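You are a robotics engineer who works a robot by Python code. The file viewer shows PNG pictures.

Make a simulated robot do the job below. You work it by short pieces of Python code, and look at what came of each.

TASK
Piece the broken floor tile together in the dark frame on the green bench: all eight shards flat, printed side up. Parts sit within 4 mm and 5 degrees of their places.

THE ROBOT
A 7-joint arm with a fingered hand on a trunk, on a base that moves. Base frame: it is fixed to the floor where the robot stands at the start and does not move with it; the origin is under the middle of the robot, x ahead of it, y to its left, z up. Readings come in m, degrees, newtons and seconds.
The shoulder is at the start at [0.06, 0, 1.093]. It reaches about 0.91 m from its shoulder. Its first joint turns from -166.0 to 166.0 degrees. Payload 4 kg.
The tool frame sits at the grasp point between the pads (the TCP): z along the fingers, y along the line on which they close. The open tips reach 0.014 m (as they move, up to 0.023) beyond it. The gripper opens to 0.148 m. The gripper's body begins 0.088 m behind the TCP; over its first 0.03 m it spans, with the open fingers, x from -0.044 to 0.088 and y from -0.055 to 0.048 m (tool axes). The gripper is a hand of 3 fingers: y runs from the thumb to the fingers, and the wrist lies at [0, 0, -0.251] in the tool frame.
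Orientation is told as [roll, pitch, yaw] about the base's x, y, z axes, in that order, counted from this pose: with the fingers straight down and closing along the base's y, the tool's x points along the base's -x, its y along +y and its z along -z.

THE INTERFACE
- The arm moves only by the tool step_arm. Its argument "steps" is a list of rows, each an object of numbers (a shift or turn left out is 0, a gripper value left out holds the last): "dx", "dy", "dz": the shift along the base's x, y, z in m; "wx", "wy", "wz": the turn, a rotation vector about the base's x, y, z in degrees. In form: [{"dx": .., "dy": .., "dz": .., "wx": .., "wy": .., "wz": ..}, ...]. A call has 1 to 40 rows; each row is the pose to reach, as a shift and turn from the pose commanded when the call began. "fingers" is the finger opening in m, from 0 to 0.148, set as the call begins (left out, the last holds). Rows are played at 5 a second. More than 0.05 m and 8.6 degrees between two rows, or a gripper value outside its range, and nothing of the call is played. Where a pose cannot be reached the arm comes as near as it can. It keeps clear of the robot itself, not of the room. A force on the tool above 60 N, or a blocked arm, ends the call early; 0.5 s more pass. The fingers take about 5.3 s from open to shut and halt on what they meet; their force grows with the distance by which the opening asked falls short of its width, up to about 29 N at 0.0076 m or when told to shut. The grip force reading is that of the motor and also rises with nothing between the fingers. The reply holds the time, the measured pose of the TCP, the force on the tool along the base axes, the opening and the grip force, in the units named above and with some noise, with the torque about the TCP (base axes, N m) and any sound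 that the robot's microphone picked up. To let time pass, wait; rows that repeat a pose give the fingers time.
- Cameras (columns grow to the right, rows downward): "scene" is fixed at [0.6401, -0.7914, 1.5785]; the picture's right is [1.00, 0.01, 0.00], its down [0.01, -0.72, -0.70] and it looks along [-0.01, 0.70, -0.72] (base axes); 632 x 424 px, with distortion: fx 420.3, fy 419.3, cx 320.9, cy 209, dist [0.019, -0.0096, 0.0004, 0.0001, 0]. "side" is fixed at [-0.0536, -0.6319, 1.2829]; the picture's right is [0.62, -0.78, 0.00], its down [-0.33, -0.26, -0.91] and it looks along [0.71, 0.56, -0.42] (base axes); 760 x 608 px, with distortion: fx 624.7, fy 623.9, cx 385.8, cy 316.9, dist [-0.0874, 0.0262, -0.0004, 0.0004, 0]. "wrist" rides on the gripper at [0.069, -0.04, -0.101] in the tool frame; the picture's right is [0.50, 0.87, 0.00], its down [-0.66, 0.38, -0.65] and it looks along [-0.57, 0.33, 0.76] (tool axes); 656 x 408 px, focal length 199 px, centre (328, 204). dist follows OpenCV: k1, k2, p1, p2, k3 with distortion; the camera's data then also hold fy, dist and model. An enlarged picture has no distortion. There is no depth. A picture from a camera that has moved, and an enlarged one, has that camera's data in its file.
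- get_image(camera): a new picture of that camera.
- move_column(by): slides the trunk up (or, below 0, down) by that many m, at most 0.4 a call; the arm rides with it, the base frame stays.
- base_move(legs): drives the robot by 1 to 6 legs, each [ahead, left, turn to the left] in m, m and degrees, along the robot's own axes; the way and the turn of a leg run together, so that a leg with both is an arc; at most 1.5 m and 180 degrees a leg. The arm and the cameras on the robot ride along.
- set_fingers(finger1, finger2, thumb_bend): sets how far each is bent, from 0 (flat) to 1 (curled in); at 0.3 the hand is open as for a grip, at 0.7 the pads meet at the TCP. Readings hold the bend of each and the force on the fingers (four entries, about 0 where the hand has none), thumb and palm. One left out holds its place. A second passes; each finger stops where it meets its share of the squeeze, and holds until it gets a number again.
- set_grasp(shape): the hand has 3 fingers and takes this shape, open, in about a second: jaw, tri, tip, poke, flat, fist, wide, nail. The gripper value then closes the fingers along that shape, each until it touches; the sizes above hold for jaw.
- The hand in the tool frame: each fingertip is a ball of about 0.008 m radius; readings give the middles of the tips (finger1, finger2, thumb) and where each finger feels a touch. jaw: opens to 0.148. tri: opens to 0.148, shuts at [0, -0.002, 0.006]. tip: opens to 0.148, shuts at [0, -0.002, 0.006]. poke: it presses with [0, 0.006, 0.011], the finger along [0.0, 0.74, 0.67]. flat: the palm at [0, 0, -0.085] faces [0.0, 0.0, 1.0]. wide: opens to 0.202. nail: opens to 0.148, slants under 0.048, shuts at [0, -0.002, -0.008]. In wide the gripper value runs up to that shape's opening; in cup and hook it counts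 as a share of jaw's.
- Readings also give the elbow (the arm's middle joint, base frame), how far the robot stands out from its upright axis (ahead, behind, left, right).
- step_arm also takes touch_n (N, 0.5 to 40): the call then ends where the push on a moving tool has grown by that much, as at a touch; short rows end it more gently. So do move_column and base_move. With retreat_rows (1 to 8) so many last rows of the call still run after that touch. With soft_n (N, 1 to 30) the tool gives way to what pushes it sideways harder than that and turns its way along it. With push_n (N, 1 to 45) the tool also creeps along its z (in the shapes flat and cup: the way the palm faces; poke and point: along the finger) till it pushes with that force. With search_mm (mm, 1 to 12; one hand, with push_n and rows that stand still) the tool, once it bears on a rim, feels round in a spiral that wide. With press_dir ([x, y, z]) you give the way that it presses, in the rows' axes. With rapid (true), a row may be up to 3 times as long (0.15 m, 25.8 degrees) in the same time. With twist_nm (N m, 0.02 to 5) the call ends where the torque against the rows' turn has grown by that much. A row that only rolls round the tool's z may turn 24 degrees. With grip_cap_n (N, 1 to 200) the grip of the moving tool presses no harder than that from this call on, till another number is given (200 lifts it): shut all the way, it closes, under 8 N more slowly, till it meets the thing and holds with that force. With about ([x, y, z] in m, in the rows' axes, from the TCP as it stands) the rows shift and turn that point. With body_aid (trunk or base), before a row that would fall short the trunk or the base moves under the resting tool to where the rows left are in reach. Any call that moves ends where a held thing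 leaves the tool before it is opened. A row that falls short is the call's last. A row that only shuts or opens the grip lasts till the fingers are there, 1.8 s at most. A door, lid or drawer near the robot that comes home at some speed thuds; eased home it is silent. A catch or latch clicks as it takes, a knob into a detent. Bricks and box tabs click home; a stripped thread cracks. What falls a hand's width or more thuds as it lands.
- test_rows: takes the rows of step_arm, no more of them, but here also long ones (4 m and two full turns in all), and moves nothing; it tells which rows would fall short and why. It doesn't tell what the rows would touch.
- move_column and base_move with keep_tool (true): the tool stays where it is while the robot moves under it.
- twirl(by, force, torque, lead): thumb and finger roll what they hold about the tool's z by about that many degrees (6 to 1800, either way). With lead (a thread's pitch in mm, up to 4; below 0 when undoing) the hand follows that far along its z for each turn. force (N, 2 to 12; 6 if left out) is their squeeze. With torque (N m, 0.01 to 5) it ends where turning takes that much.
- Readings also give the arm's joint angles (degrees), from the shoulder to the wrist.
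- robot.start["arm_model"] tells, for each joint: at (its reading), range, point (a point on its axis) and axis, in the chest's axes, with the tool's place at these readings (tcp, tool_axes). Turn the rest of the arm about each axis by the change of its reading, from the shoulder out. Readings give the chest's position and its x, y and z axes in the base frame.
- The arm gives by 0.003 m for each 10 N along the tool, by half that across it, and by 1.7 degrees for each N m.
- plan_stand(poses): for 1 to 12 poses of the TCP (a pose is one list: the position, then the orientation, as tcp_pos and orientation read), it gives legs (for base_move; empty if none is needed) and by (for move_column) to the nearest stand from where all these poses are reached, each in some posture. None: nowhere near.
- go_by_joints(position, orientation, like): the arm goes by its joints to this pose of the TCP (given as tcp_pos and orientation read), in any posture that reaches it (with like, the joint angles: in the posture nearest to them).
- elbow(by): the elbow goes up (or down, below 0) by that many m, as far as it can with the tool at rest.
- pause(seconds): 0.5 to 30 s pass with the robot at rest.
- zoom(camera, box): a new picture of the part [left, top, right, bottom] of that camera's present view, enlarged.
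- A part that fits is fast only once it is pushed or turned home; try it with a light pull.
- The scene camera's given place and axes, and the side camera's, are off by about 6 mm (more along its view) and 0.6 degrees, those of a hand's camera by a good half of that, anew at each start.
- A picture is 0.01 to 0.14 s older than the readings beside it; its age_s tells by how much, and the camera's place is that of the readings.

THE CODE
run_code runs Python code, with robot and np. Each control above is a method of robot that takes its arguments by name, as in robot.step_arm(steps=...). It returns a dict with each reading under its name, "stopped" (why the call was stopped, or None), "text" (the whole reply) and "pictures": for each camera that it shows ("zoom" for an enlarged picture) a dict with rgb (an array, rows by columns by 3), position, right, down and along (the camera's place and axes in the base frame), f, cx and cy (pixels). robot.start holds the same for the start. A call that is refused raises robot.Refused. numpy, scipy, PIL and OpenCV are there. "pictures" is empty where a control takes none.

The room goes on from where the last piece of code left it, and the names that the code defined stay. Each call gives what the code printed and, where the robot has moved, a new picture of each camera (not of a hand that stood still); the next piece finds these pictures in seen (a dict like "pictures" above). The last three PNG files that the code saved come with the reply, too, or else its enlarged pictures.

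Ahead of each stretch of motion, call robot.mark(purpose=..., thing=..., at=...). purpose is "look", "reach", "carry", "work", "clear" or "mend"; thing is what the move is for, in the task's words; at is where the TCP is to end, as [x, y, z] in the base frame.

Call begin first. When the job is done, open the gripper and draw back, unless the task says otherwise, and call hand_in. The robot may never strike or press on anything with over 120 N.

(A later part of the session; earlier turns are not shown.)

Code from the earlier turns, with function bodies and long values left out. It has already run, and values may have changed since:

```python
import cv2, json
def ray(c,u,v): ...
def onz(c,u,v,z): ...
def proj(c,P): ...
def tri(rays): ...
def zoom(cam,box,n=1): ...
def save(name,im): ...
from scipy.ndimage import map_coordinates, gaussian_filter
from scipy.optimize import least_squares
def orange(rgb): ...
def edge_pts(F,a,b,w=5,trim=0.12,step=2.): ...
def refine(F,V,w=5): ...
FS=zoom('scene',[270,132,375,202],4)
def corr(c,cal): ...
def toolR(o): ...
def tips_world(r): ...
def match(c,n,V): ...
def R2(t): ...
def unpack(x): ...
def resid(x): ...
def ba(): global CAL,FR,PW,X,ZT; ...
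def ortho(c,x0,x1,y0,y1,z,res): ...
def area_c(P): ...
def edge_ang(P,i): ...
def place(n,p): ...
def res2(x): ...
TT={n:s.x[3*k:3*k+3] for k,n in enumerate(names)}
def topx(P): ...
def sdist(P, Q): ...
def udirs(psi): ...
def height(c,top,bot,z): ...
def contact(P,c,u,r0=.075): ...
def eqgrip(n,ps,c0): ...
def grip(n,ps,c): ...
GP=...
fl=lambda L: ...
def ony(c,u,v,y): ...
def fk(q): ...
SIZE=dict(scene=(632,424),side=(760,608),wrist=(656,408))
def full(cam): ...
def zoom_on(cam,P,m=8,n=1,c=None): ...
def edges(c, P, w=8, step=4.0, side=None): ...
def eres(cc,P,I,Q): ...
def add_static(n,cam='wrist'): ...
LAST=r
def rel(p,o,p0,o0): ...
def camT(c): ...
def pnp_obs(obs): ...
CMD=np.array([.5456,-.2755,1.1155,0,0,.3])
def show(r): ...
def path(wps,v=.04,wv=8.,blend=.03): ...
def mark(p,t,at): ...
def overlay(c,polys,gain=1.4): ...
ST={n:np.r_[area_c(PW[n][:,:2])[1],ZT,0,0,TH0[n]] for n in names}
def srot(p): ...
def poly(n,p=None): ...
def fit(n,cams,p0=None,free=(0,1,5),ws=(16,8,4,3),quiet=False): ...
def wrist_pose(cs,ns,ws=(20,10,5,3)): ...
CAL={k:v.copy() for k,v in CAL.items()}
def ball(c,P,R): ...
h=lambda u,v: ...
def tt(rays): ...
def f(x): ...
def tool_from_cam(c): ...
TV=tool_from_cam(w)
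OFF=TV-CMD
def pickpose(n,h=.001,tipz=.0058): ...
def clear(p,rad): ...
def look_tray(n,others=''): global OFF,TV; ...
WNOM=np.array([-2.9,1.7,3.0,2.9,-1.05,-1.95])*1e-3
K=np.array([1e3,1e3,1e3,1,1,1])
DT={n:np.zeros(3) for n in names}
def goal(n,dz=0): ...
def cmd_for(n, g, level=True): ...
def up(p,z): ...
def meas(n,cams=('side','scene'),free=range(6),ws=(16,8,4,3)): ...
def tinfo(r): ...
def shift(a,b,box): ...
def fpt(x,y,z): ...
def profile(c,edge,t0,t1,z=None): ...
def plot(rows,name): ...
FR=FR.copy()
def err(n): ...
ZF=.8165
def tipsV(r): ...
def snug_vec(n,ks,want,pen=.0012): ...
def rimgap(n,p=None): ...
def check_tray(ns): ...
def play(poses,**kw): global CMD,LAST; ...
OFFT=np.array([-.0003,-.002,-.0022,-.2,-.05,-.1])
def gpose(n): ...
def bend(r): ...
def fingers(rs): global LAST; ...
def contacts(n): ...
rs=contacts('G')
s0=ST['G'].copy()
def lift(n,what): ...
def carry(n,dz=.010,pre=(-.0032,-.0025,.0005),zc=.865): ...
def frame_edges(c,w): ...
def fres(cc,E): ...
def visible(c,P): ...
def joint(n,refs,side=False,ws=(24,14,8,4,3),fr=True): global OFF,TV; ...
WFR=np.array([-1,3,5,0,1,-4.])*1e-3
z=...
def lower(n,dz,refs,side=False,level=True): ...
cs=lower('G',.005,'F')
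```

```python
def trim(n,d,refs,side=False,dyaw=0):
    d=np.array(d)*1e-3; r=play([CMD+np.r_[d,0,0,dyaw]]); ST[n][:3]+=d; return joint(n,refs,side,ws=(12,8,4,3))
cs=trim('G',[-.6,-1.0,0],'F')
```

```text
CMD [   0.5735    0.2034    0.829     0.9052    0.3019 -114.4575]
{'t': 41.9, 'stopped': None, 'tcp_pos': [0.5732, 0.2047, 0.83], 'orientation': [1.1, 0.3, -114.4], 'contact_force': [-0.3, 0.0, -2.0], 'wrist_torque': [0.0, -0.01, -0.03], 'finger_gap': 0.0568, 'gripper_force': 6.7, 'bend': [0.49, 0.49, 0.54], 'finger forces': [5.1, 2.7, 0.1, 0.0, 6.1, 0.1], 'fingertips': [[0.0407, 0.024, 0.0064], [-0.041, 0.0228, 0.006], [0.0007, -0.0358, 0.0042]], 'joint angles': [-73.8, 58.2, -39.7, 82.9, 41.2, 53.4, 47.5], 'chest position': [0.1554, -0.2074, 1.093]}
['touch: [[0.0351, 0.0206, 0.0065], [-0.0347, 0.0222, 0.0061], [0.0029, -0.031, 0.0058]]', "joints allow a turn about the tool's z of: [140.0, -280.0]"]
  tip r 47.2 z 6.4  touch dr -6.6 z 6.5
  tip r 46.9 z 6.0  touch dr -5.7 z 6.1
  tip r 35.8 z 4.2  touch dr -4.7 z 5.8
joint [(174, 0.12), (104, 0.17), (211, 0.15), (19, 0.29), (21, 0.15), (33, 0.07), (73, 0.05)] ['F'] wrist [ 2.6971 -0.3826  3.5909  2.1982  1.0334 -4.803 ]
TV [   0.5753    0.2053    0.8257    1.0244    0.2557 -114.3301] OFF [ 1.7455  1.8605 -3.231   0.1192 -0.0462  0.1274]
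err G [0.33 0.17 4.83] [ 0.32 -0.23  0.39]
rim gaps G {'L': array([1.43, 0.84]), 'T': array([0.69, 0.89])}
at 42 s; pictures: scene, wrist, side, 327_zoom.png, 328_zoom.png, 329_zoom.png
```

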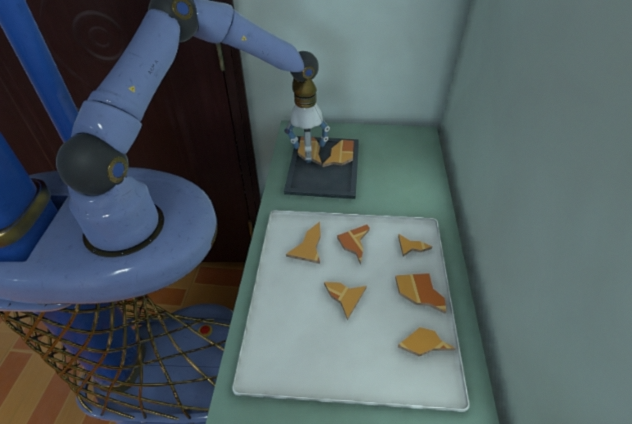

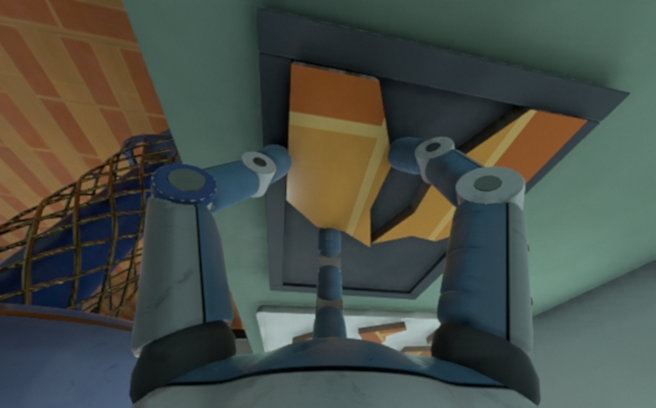

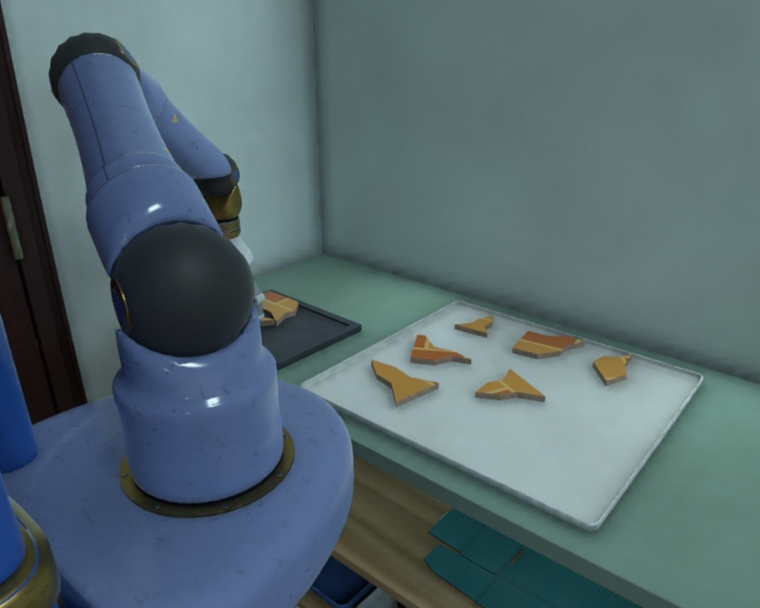

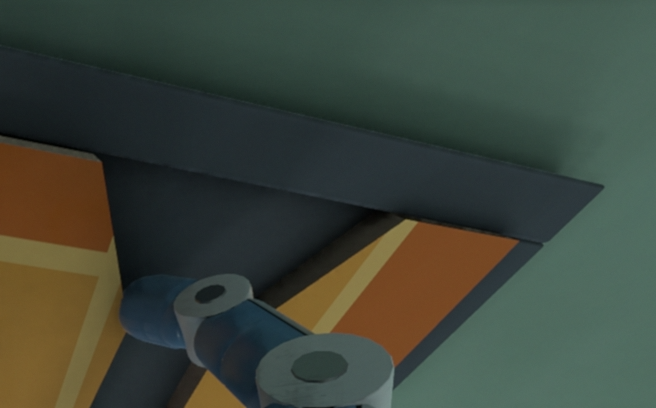

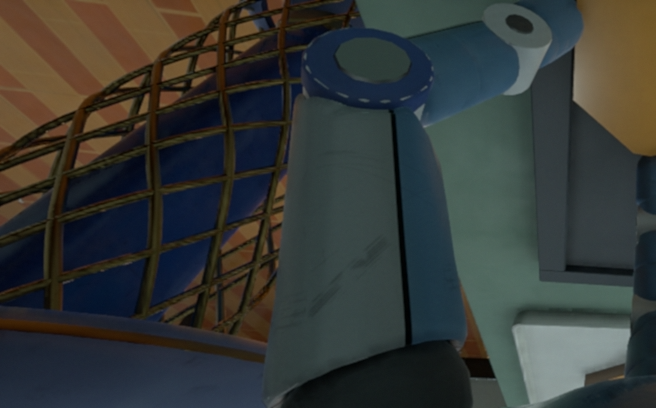

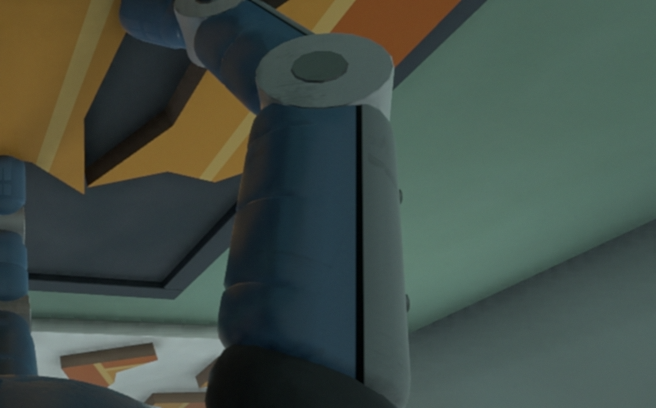

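```python
mark('clear','second corner shard',CMD)
r=fingers([.0505,.051,.040]); ST['G'][2]=ZF
cs=joint('G','F'); save('s1.png',overlay(cs[0],[poly('G'),poly('F')],1.8)); save('s2.png',overlay(cs[1],[poly('G'),poly('F')],1.8))
```

```text
{'t': 42.8, 'stopped': None, 'tcp_pos': [0.5734, 0.2045, 0.8299], 'orientation': [1.1, 0.3, -114.4], 'contact_force': [0.0, -0.4, -0.5], 'wrist_torque': [0.01, 0.0, 0.01], 'finger_gap': 0.0655, 'gripper_force': 0.1, 'bend': [0.47, 0.46, 0.52], 'finger forces': [0.0, 0.1, 0.0, 0.1, 0.0, 0.1], 'fingertips': [[0.0436, 0.0258, 0.0057], [-0.0459, 0.0262, 0.0062], [0.0006, -0.0426, 0.0061]], 'joint angles': [-73.7, 58.2, -39.7, 82.9, 41.2, 53.3, 47.5], 'chest position': [0.1554, -0.2074, 1.093]}
['mean force: [-0.01, 0.17, -0.42]']
radii [50.6616 52.8512 42.6042] asked [50.5 51.  40. ]
joint [(185, 0.13), (119, 0.11), (207, 0.2), (14, 0.55), (18, 0.2), (34, 0.11), (73, 0.11)] ['F'] wrist [ 1.8296  0.4196  3.7405  3.7058  3.2829 -5.6754]
TV [   0.575     0.2044    0.8259    1.043     0.3498 -114.2133] OFF [ 1.4984  0.9342 -3.0237  0.1378  0.0479  0.2442]
err G [0.09 0.55 0.09] [ 0.32 -0.18  0.93]
rim gaps G {'L': array([1.39, 0.07]), 'T': array([0.26, 0.83])}
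at 43 s; pictures: scene, wrist, side, s1.png, s2.png
```

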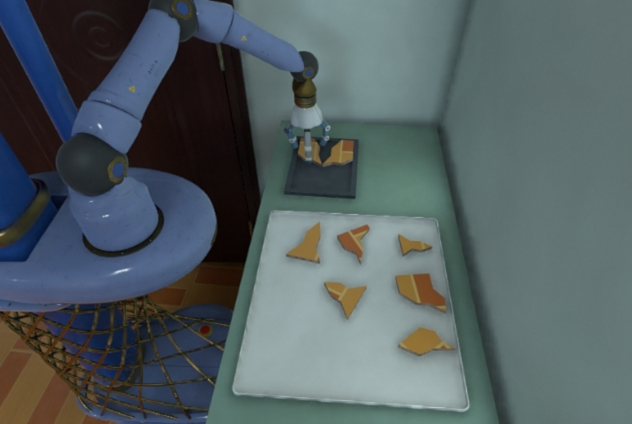

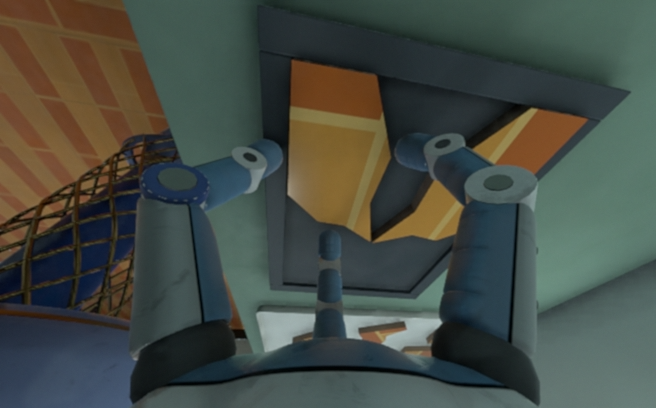

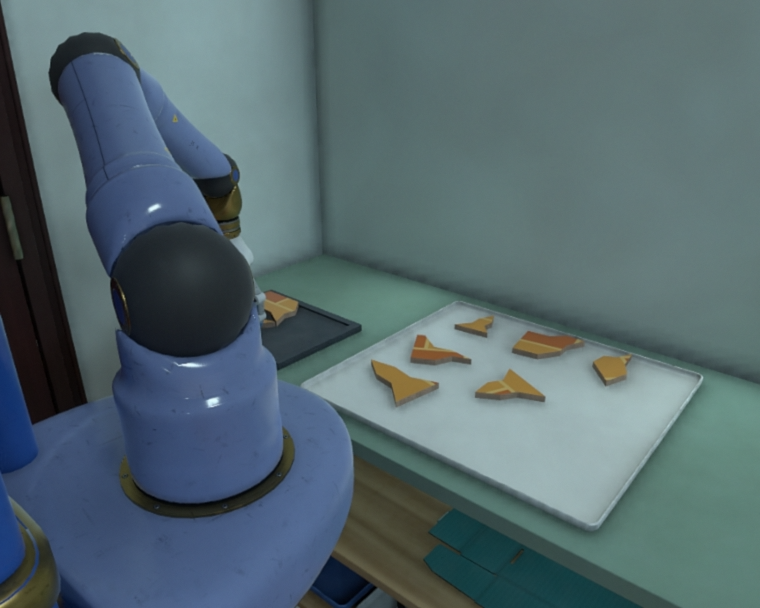

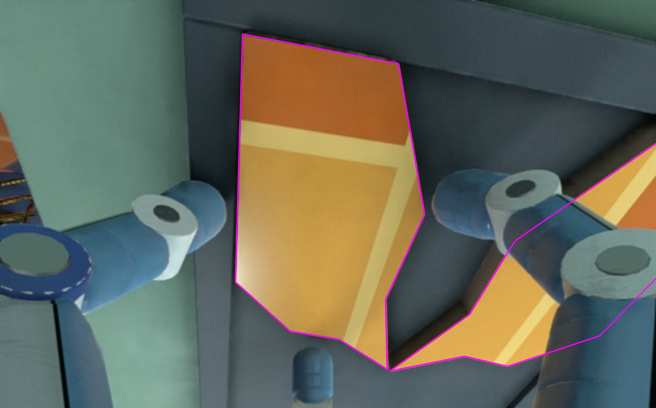

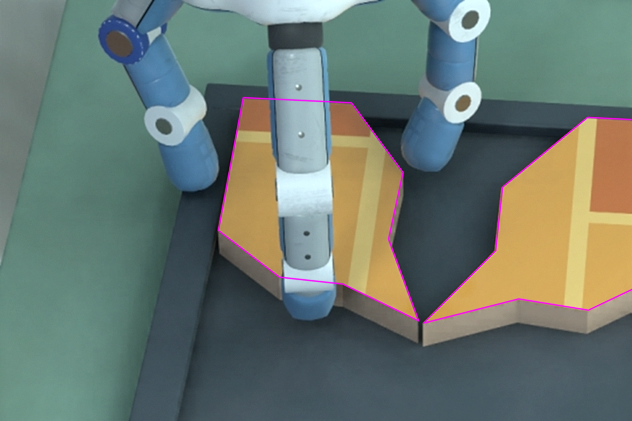

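```python
def tile_pose(n,d):
    t=TT[n]+np.array(d); return np.r_[FR[:2]+R2(FR[2])@t[:2],ZF,0,0,FR[2]+t[2]]
def snug_vec(n,ks,want,pen=.0003):
    Q=tipsV(LAST); P=poly(n,tile_pose(n,want))[:,:2]; Re=np.sqrt(.008**2-np.clip(Q[:,2]-ZF,0,.006)**2)-.0025
    print('gaps',(sdist(poly(n)[:,:2],Q[:,:2])[0]-Re)*1e3,'h',(Q[:,2]-ZF)*1e3)
    s=least_squares(lambda d:np.r_[(sdist(P,Q[ks,:2]+d)[0]-Re[ks]+pen)*1e3,d*10],np.zeros(2),x_scale=.001)
    cp=sdist(P,Q[ks,:2]+s.x)[1]; N=cp-Q[ks,:2]-s.x; print('d',s.x*1e3,'push dirs',np.degrees(np.arctan2(N[:,1],N[:,0])-FR[2])); return s.x
d=snug_vec('G',[0,1],[-.001,.0008,0],0)
b0=CMD.copy(); mark('work','second corner shard',b0+np.r_[d,0,0,0,0])
r=play([b0+np.r_[d*k,.0002,0,0,0] for k in (.25,.5,.68,.82,.92,1)],touch_n=2.5)
DT['G']*=0
cs=joint('G','F'); save('s1.png',overlay(cs[0],[poly('G'),poly('F')],1.8))
```

```text
gaps [4.8971 8.8911 6.1665] h [4.4801 3.4411 2.5727]
d [-11.2277  10.673 ] push dirs [-151.0715   84.7649]
CMD [   0.5623    0.2141    0.8292    0.9052    0.3019 -114.4575]
{'t': 44.5, 'stopped': None, 'tcp_pos': [0.5619, 0.2147, 0.8292], 'orientation': [1.1, 0.3, -114.5], 'contact_force': [1.7, -0.8, 1.0], 'wrist_torque': [0.01, -0.07, -0.05], 'finger_gap': 0.0651, 'gripper_force': 1.0, 'bend': [0.47, 0.46, 0.52], 'finger forces': [1.0, 0.7, 0.0, 0.0, 0.0, 0.0], 'fingertips': [[0.044, 0.0247, 0.0064], [-0.0459, 0.027, 0.0051], [0.0006, -0.0426, 0.0061]], 'joint angles': [-75.3, 58.2, -39.6, 82.8, 41.0, 53.4, 49.2], 'chest position': [0.1554, -0.2075, 1.093]}
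['touch: [[0.0411, 0.0223, 0.0118], [-0.0421, 0.025, 0.0121], -]', "joints allow a turn about the tool's z of: [130.0, -280.0]"]
  tip r 50.5 z 6.4  touch dr -3.7 z 11.8
  tip r 53.3 z 5.1  touch dr -4.3 z 12.1
joint [(177, 0.09), (105, 0.13), (200, 0.14), (1, 0.44), (19, 0.18), (29, 0.07), (76, 0.11)] ['F'] wrist [ 1.1494  0.8683  1.997   4.1906  0.9808 -6.2705]
TV [   0.564     0.2144    0.8263    1.0486    0.312  -114.2907] OFF [ 1.7204  0.3168 -2.877   0.1435  0.0101  0.1667]
err G [-0.24  0.79 -0.04] [ 0.17 -0.14  0.83]
rim gaps G {'L': array([ 1.1 , -0.08]), 'T': array([0.16, 0.65])}
at 45 s; pictures: scene, wrist, side, s1.png
```

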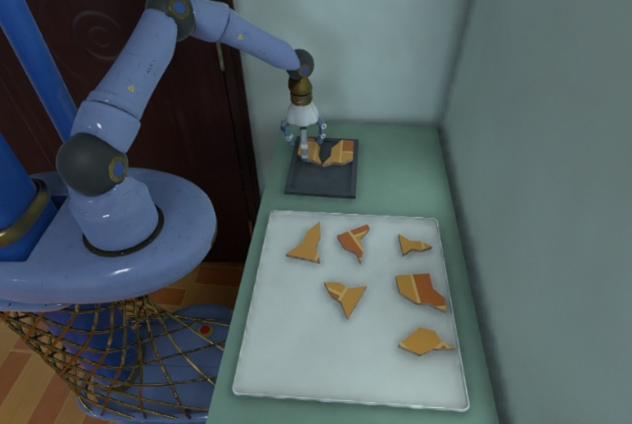

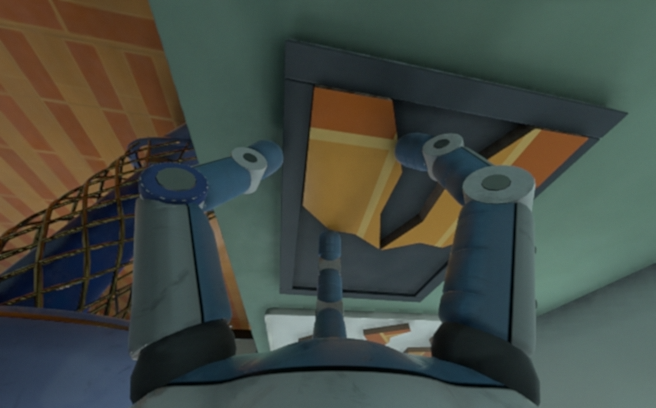

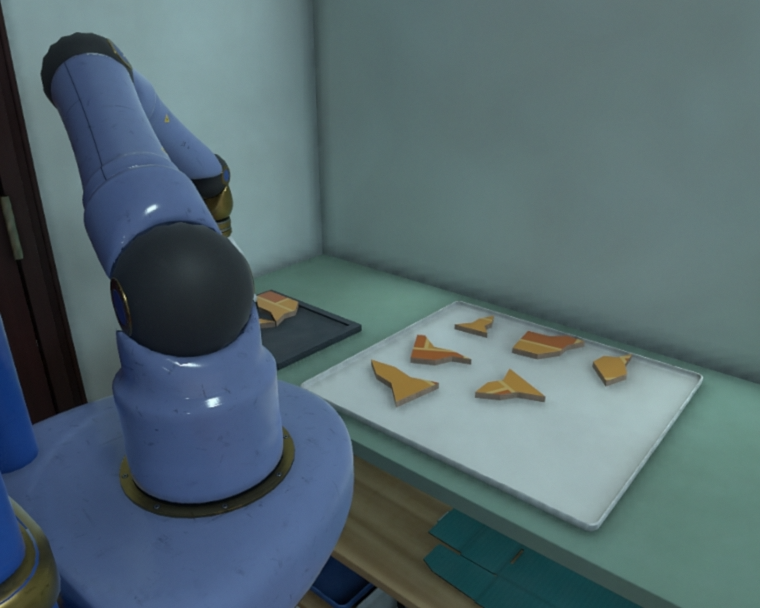

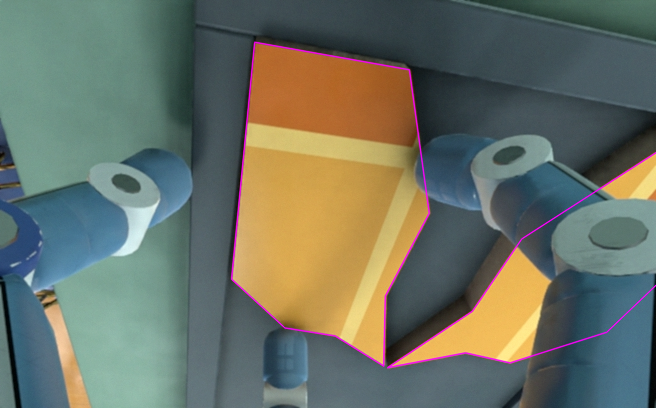

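```python
from scipy.optimize import minimize
def gaps(n,p,others):
    P=poly(n,p)[:,:2]; L=(P-FR[:2])@R2(FR[2]); out={'rim':np.concatenate([FR[3]/2-np.abs(L[:,0]),FR[4]/2-np.abs(L[:,1])])}
    for m in others:
        Q=poly(m)[:,:2]; out[m]=np.r_[sdist(Q,P)[0],sdist(P,Q)[0]]
    return out
def best(n,others,rimw=0):
    f=lambda x:np.concatenate([v+(rimw if k=='rim' else 0) for k,v in gaps(n,tile_pose(n,x*[1e-3,1e-3,.02]),others).items()])*1e3
    s=minimize(lambda x:np.log(np.exp(-5*f(x)).sum()),np.zeros(3),method='Nelder-Mead',options=dict(initial_simplex=np.vstack([np.zeros(3),np.eye(3)*.3])))
    d=s.x*[1e-3,1e-3,.02]; print('best',n,np.round(s.x[:2],2),round(np.degrees(d[2]),2),{k:round(v.min()*1e3,2) for k,v in gaps(n,tile_pose(n,d),others).items()}); return d
best('A','FG')
b0=CMD.copy(); d=np.array([-.002,.0002]); mark('work','second corner shard',b0+np.r_[d,0,0,0,0])
r=play([b0+np.r_[d*k,0,0,0,-.8*k] for k in (.4,.75,1)],touch_n=3)
cs=joint('G','F'); best('A','FG'); save('s1.png',overlay(cs[0],[poly('G'),poly('F')],1.8))
```

```text
best A [0.28 0.07] 0.54 {'rim': np.float64(0.59), 'F': np.float64(0.78), 'G': np.float64(0.67)}
CMD [   0.5596    0.2165    0.8297    0.8       0.1    -115.4   ]
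{'t': 45.6, 'stopped': 'stopped in row 3: the held thing left the tool; the commanded pose is now the measured one', 'tcp_pos': [0.5596, 0.2165, 0.8297], 'orientation': [0.8, 0.1, -115.4], 'contact_force': [0.4, 0.0, 1.1], 'wrist_torque': [0.04, -0.06, -0.02], 'finger_gap': 0.0656, 'gripper_force': 0.5, 'bend': [0.47, 0.46, 0.52], 'finger forces': [1.2, 0.2, 0.1, 0.0, 0.1, 0.1], 'fingertips': [[0.0433, 0.0255, 0.0057], [-0.0457, 0.0258, 0.0053], [0.0006, -0.0426, 0.0061]], 'joint angles': [-75.3, 58.3, -39.7, 82.5, 41.2, 53.9, 50.4], 'chest position': [0.1554, -0.2075, 1.093]}
['touch: [[0.0409, 0.0234, 0.0125], -, -]', "joints allow a turn about the tool's z of: [130.0, -280.0]", 'stopped in row 3: the held thing left the tool; the commanded pose is now the measured one']
  tip r 50.3 z 5.7  touch dr -3.1 z 12.5
joint [(179, 0.13), (103, 0.1), (205, 0.13), (2, 0.37), (20, 0.17), (27, 0.07), (76, 0.1)] ['F'] wrist [ 0.9947  0.8806  3.3003  3.2313  0.4045 -6.588 ]
TV [   0.5619    0.2157    0.8262    0.7118    0.1071 -115.3774] OFF [ 2.3497 -0.7541 -3.5023 -0.0882  0.0071  0.0226]
err G [-0.69  0.86 -0.08] [ 0.14 -0.21  0.77]
rim gaps G {'L': array([ 0.62, -0.48]), 'T': array([0.13, 0.59])}
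best A [ 0.05 -0.05] 0.5 {'rim': np.float64(0.72), 'F': np.float64(0.88), 'G': np.float64(0.86)}
at 46 s; pictures: scene, wrist, side, s1.png
```

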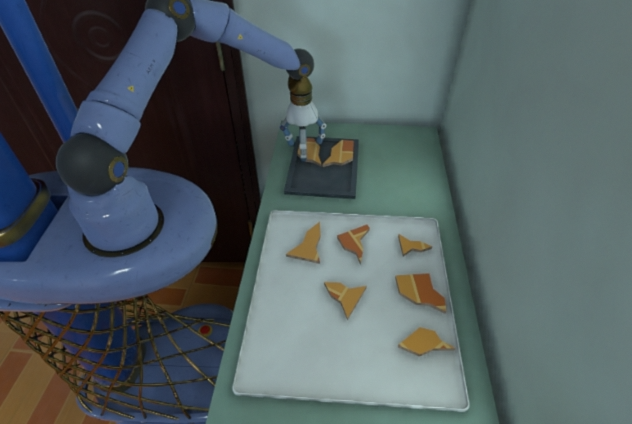

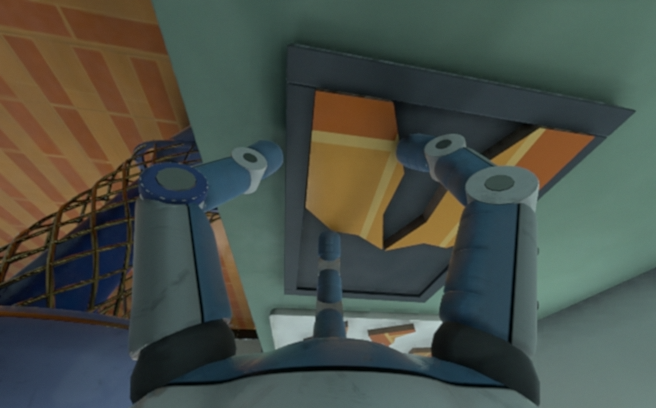

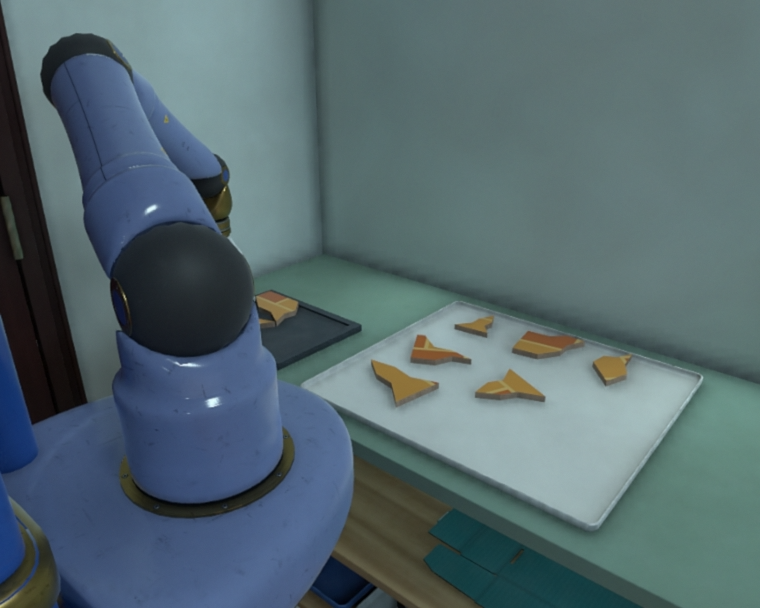

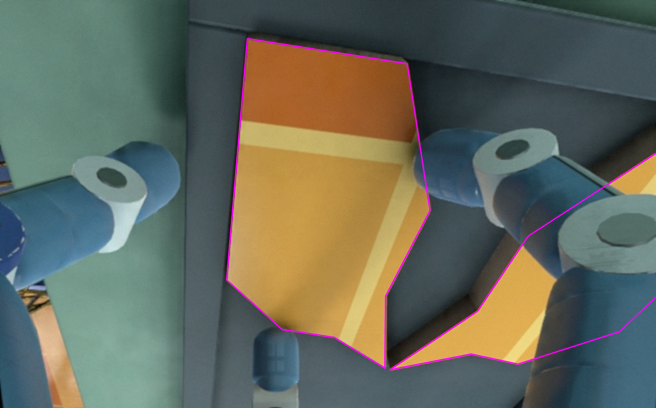

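```python
FS2=zoom('scene',[270,132,375,202],4)
rows=[]
for e,t0,t1 in (('L',-.09,-.02),('R',-.09,-.0),('B',-.06,.06)):
    rows+=[('old '+e,profile(FS,e,t0,t1,.8108)),('new '+e,profile(FS2,e,t0,t1,.8108))]
rows+=[('wrist L near',profile('wrist','L',.095,.105,.8108)),('wrist L mid',profile('wrist','L',.04,.05,.8108)),('wrist L',profile('wrist','L',-.02,.02,.8108)),('wrist L far',profile('wrist','L',-.09,-.06,.8108)),('wrist T',profile('wrist','T',-.03,.02,.8108))]
plot(rows,'s1.png'); print((corr(cs[0],CAL)['position'][:2]-FR[:2])@R2(FR[2]),corr(cs[0],CAL)['position'][2]-.8108)
p=fit('F',[zoom_on('scene',poly('F'),12),zoom_on('side',poly('F'),12)]); print((p-ST['F'])*1e3)
c=zoom('wrist',[270,60,380,130],3); save('s2.png',cv2.resize(c['rgb'],None,fx=2,fy=2)*2.5)
```

```text
[-0.0797  0.1332] 0.11611120473667791
F pos [675.03 204.37 816.49] ang [ 0.07 -0.13 -3.11] n [177, 267] med 0.26 edges [0, 1, 2, 3, 4, 5, 6, 7]
[0.1007 0.1713 0.     0.     0.     0.1774]
at 46 s; pictures: s1.png, s2.png
```

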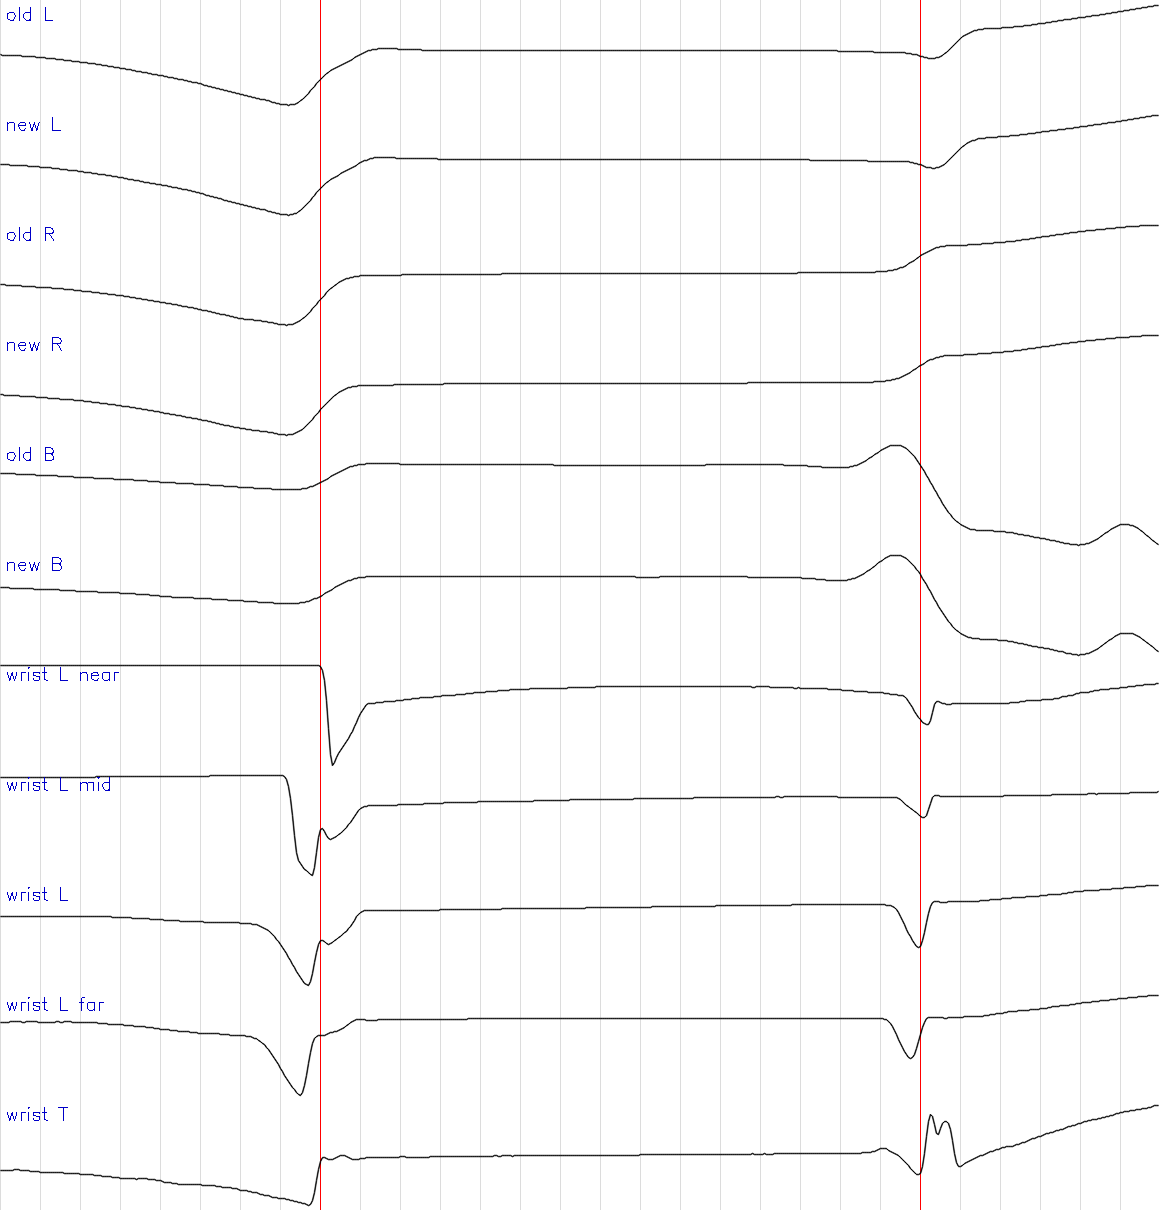

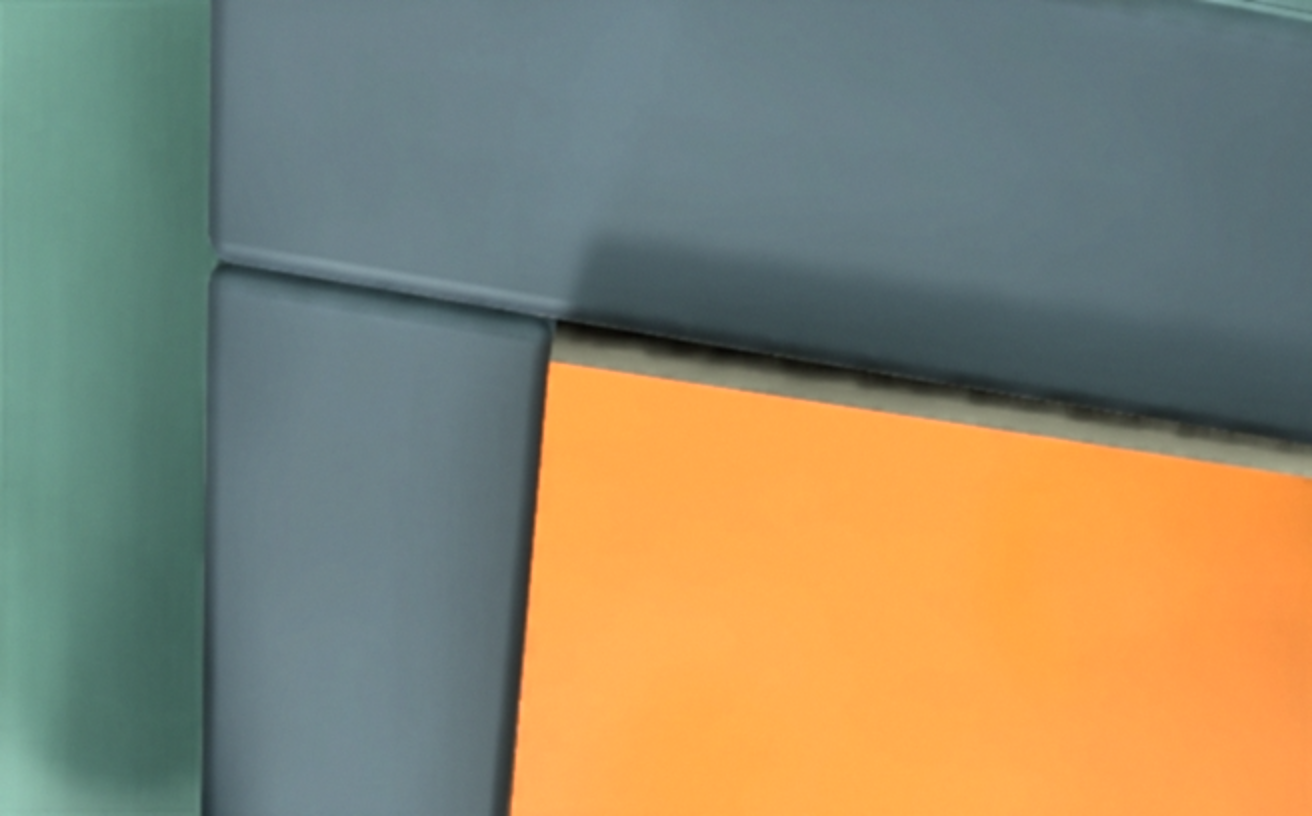

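```python
ST['F']=p.copy()
GP['E']=eqgrip('E',24,(7,-8,41)); check_tray('E')
def reach(n,what,gap,back=(0,0),hover=.016):
    pk=gpose(n); clear(pk,gap/2+.008); tg=pk-OFFT; b0=CMD.copy(); mark('reach',what,tg); d=tg-b0
    return play(path([b0+[*back,.018,0,0,0],up(b0+d*.04,.875)+[*back,0,0,0,0],up(tg,.875),tg+[0,0,hover,0,0,0]],v=.045,blend=.035),fingers=gap)
OFFT=np.array([.0003,-.003,-.003,0,-.05,-.1])
r=reach('E','third corner shard',.092,(.003,-.002))
CAL['wrist']=WNOM.copy(); check_tray('E')
def look_tray2(n,others=''):
    # coarse start from the shard's coloured area, then the edge fit
    c=full('wrist'); wrist_pose([c],n+others,ws=(8,5,3)); return look_tray(n,others)
z=look_tray2('E','DH'); save('s1.png',overlay(z,[poly('E')]))
p=fit('G',[zoom_on('scene',poly('G'),12)],p0=np.r_[ST['G'][:2],ZF,0,0,ST['G'][5]]); print((p-ST['G'])*1e3)
```

```text
E pos [ 840.38 -268.06  812.7 ] ang [   0.      0.   -173.88] n [262, 213] med 0.08 edges [0, 1, 2, 3, 4, 5, 6, 7]
   moved [ 0.01 -0.03]
{'E': array([11.1, 13.1, 12. ])}
CMD [   0.8329   -0.2582    0.837     0.        0.05   -149.7847]
{'t': 49.5, 'stopped': None, 'tcp_pos': [0.8333, -0.2598, 0.8374], 'orientation': [0.0, -0.1, -149.8], 'contact_force': [0.2, 0.0, 0.4], 'wrist_torque': [0.0, 0.0, 0.0], 'finger_gap': 0.0919, 'gripper_force': 0.2, 'bend': [0.45, 0.45, 0.45], 'finger forces': [0.0, 0.1, 0.0, 0.0, 0.1, 0.0], 'fingertips': [[0.0464, 0.0266, 0.0057], [-0.046, 0.0272, 0.0067], [-0.0005, -0.0541, 0.0062]], 'joint angles': [-13.3, 70.6, -44.4, 54.7, 44.8, 69.0, 35.7], 'chest position': [0.1556, -0.2076, 1.0922]}
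["joints allow a turn about the tool's z of: [140.0, -240.0]"]
E pos [ 840.39 -268.05  812.7 ] ang [   0.      0.   -173.89] n [215, 176] med 0.08 edges [0, 1, 2, 3, 4, 5, 6, 7]
   moved [0.   0.01]
wrist [ 2.4585  1.7714  4.889  -3.5234 -0.9374 -6.4774] [88, 26, 39] 0.10637148385016404
wrist [ 1.9522  1.6952  4.7098 -1.1107 -0.2525 -6.0145] [275, 0, 0, 107, 60, 101] 0.10147095401842002
TV [   0.8337   -0.2624    0.8349    0.096    -0.2878 -149.7152] OFF [ 0.8488 -4.1503 -2.1354  0.096  -0.3378  0.0694]
G pos [578.06 214.01 816.5 ] ang [ 0.    0.   -2.94] n [119] med 0.12 edges [0, 1, 2, 3, 4, 5, 6, 7]
[-0.0861 -0.2399  0.0814 -2.4128  3.6986  1.1529]
at 50 s; pictures: scene, wrist, side, s1.png
```

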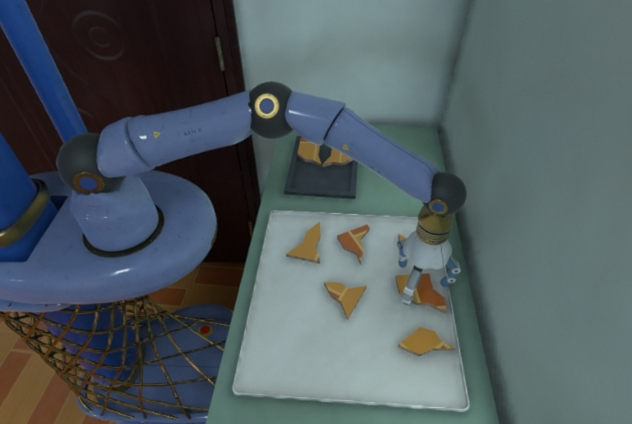

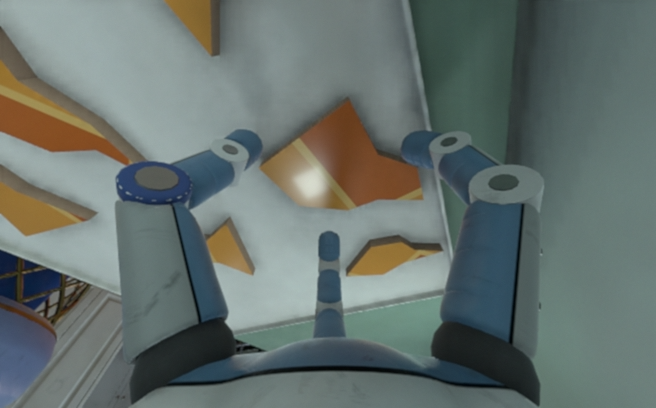

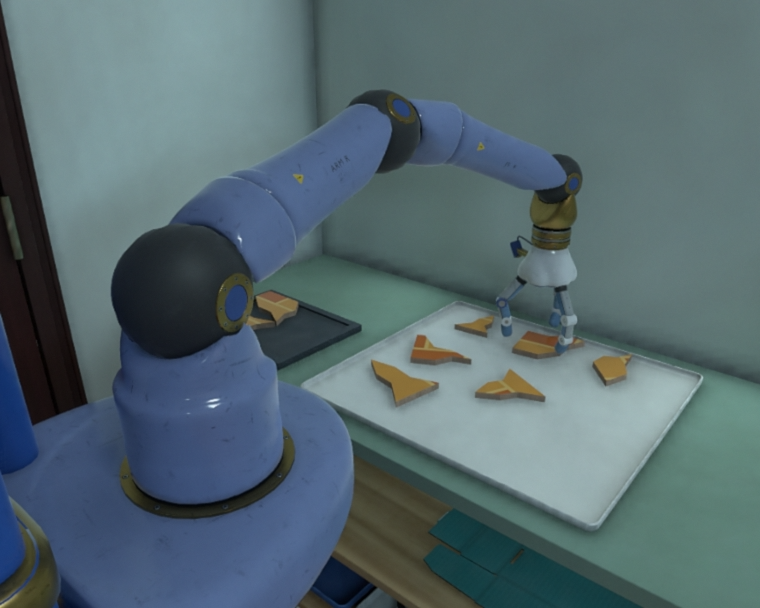

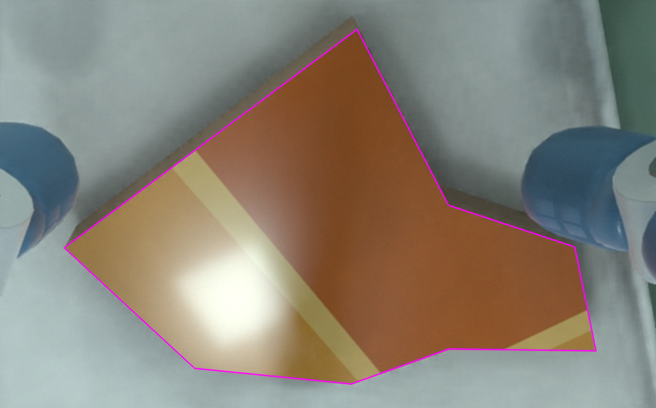

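```python
ST['G']=np.r_[(p[:2]+ST['G'][:2])/2,ZF,0,0,(p[5]+ST['G'][5])/2]; ST['F'][2:5]=[ZF,0,0]
ZG=.8178
def descend(n,gap,refs=''):
    pk=gpose(n); tg=pk-OFF; h=CMD[2]-tg[2]
    r=play([tg+[0,0,h*k,0,0,0] for k in (.85,.5,.2,.05,0)],fingers=gap); z=look_tray(n,refs); e=(TV-pk)*K; print('off',e); contacts(n); return e
def close(n,cap=8,over=.005):
    r=play([CMD]*3,fingers=float(2*(GP[n]['r'].min()-.008-over)),grip_cap_n=cap); s0=ST[n].copy(); cs=meas(n); print('moved',(ST[n]-s0)*1e3); z=look_tray(n); contacts(n)
    save('s1.png',overlay(z,[poly(n)])); save('s2.png',overlay(cs[0],[poly(n)]))
e=descend('E',.078,'DH')
if np.abs(e[:2]).max()<1.5 and -.7<e[2]<.6: close('E')
```

```text
CMD [   0.8323   -0.2571    0.8199   -0.096     0.3378 -149.9557]
{'t': 50.9, 'stopped': None, 'tcp_pos': [0.8321, -0.2567, 0.82], 'orientation': [-0.2, 0.2, -150.2], 'contact_force': [0.0, -0.1, -0.4], 'wrist_torque': [0.02, 0.01, -0.02], 'finger_gap': 0.0775, 'gripper_force': 0.0, 'bend': [0.49, 0.49, 0.49], 'finger forces': [0.0, 0.0, 0.0, 0.1, 0.0, 0.0], 'fingertips': [[0.0398, 0.0227, 0.006], [-0.04, 0.0228, 0.0058], [-0.0004, -0.0476, 0.0059]], 'joint angles': [-13.0, 71.9, -43.4, 54.7, 45.4, 67.5, 35.9], 'chest position': [0.1555, -0.2076, 1.0922]}
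["joints allow a turn about the tool's z of: [140.0, -240.0]"]
wrist [ 0.7014  2.0345  4.9218 -0.7314 -0.7264 -5.8555] [308, 0, 0, 130, 38, 95] 0.14070018574405393
TV [   0.8332   -0.2608    0.8177   -0.3421    0.0331 -150.2183] OFF [ 0.8875 -3.7176 -2.2236 -0.2461 -0.3046 -0.2626]
off [ 0.0387  0.4328 -0.0882 -0.3421  0.0331 -0.3321]
contact r [40.7972 41.19   40.2771] ang [  3.  -7. -24.] to vertex [ 4.2 16.2 22.6]
CMD [   0.8323   -0.2571    0.8199   -0.096     0.3378 -149.9557]
{'t': 52.1, 'stopped': None, 'tcp_pos': [0.8321, -0.2566, 0.8196], 'orientation': [-0.3, 0.2, -150.1], 'contact_force': [1.1, -0.6, 0.5], 'wrist_torque': [0.05, 0.0, -0.01], 'finger_gap': 0.0663, 'gripper_force': 8.0, 'bend': [0.53, 0.52, 0.52], 'finger forces': [6.0, 6.3, 0.1, 0.0, 4.8, 0.0], 'fingertips': [[0.0354, 0.0198, 0.0058], [-0.0363, 0.0202, 0.0062], [-0.0002, -0.0416, 0.0059]], 'joint angles': [-13.0, 72.0, -43.4, 54.7, 45.5, 67.5, 35.9], 'chest position': [0.1556, -0.2076, 1.0922]}
['mean force: [-0.16, -0.09, -0.04]', 'touch: [[0.0307, 0.0168, 0.0064], [-0.0295, 0.0176, 0.0062], [-0.0014, -0.0344, 0.0056]]', "joints allow a turn about the tool's z of: [140.0, -240.0]"]
  tip r 40.6 z 5.8  touch dr -5.6 z 6.4
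  tip r 41.5 z 6.2  touch dr -7.2 z 6.2
  tip r 41.6 z 5.9  touch dr -7.2 z 5.6
E pos [ 840.38 -266.91  812.7 ] ang [   0.01   -0.   -173.39] n [196, 154] med 0.1 edges [0, 1, 2, 3, 4, 5, 6, 7]
moved [-0.0063  1.1433  0.0025  0.1616 -0.058   8.6841]
wrist [ 0.6561  2.2293  4.8829  1.4478 -0.324  -6.1451] [237] 0.12062540668215498
TV [   0.8333   -0.2607    0.8172   -0.4175    0.1411 -150.1866] OFF [ 0.9235 -3.6108 -2.7434 -0.3215 -0.1967 -0.2309]
contact r [40.7771 40.4265 41.2014] ang [  4.  -6. -23.] to vertex [ 2.9 15.9 22.6]
at 52 s; pictures: scene, wrist, side, s1.png, s2.png
```

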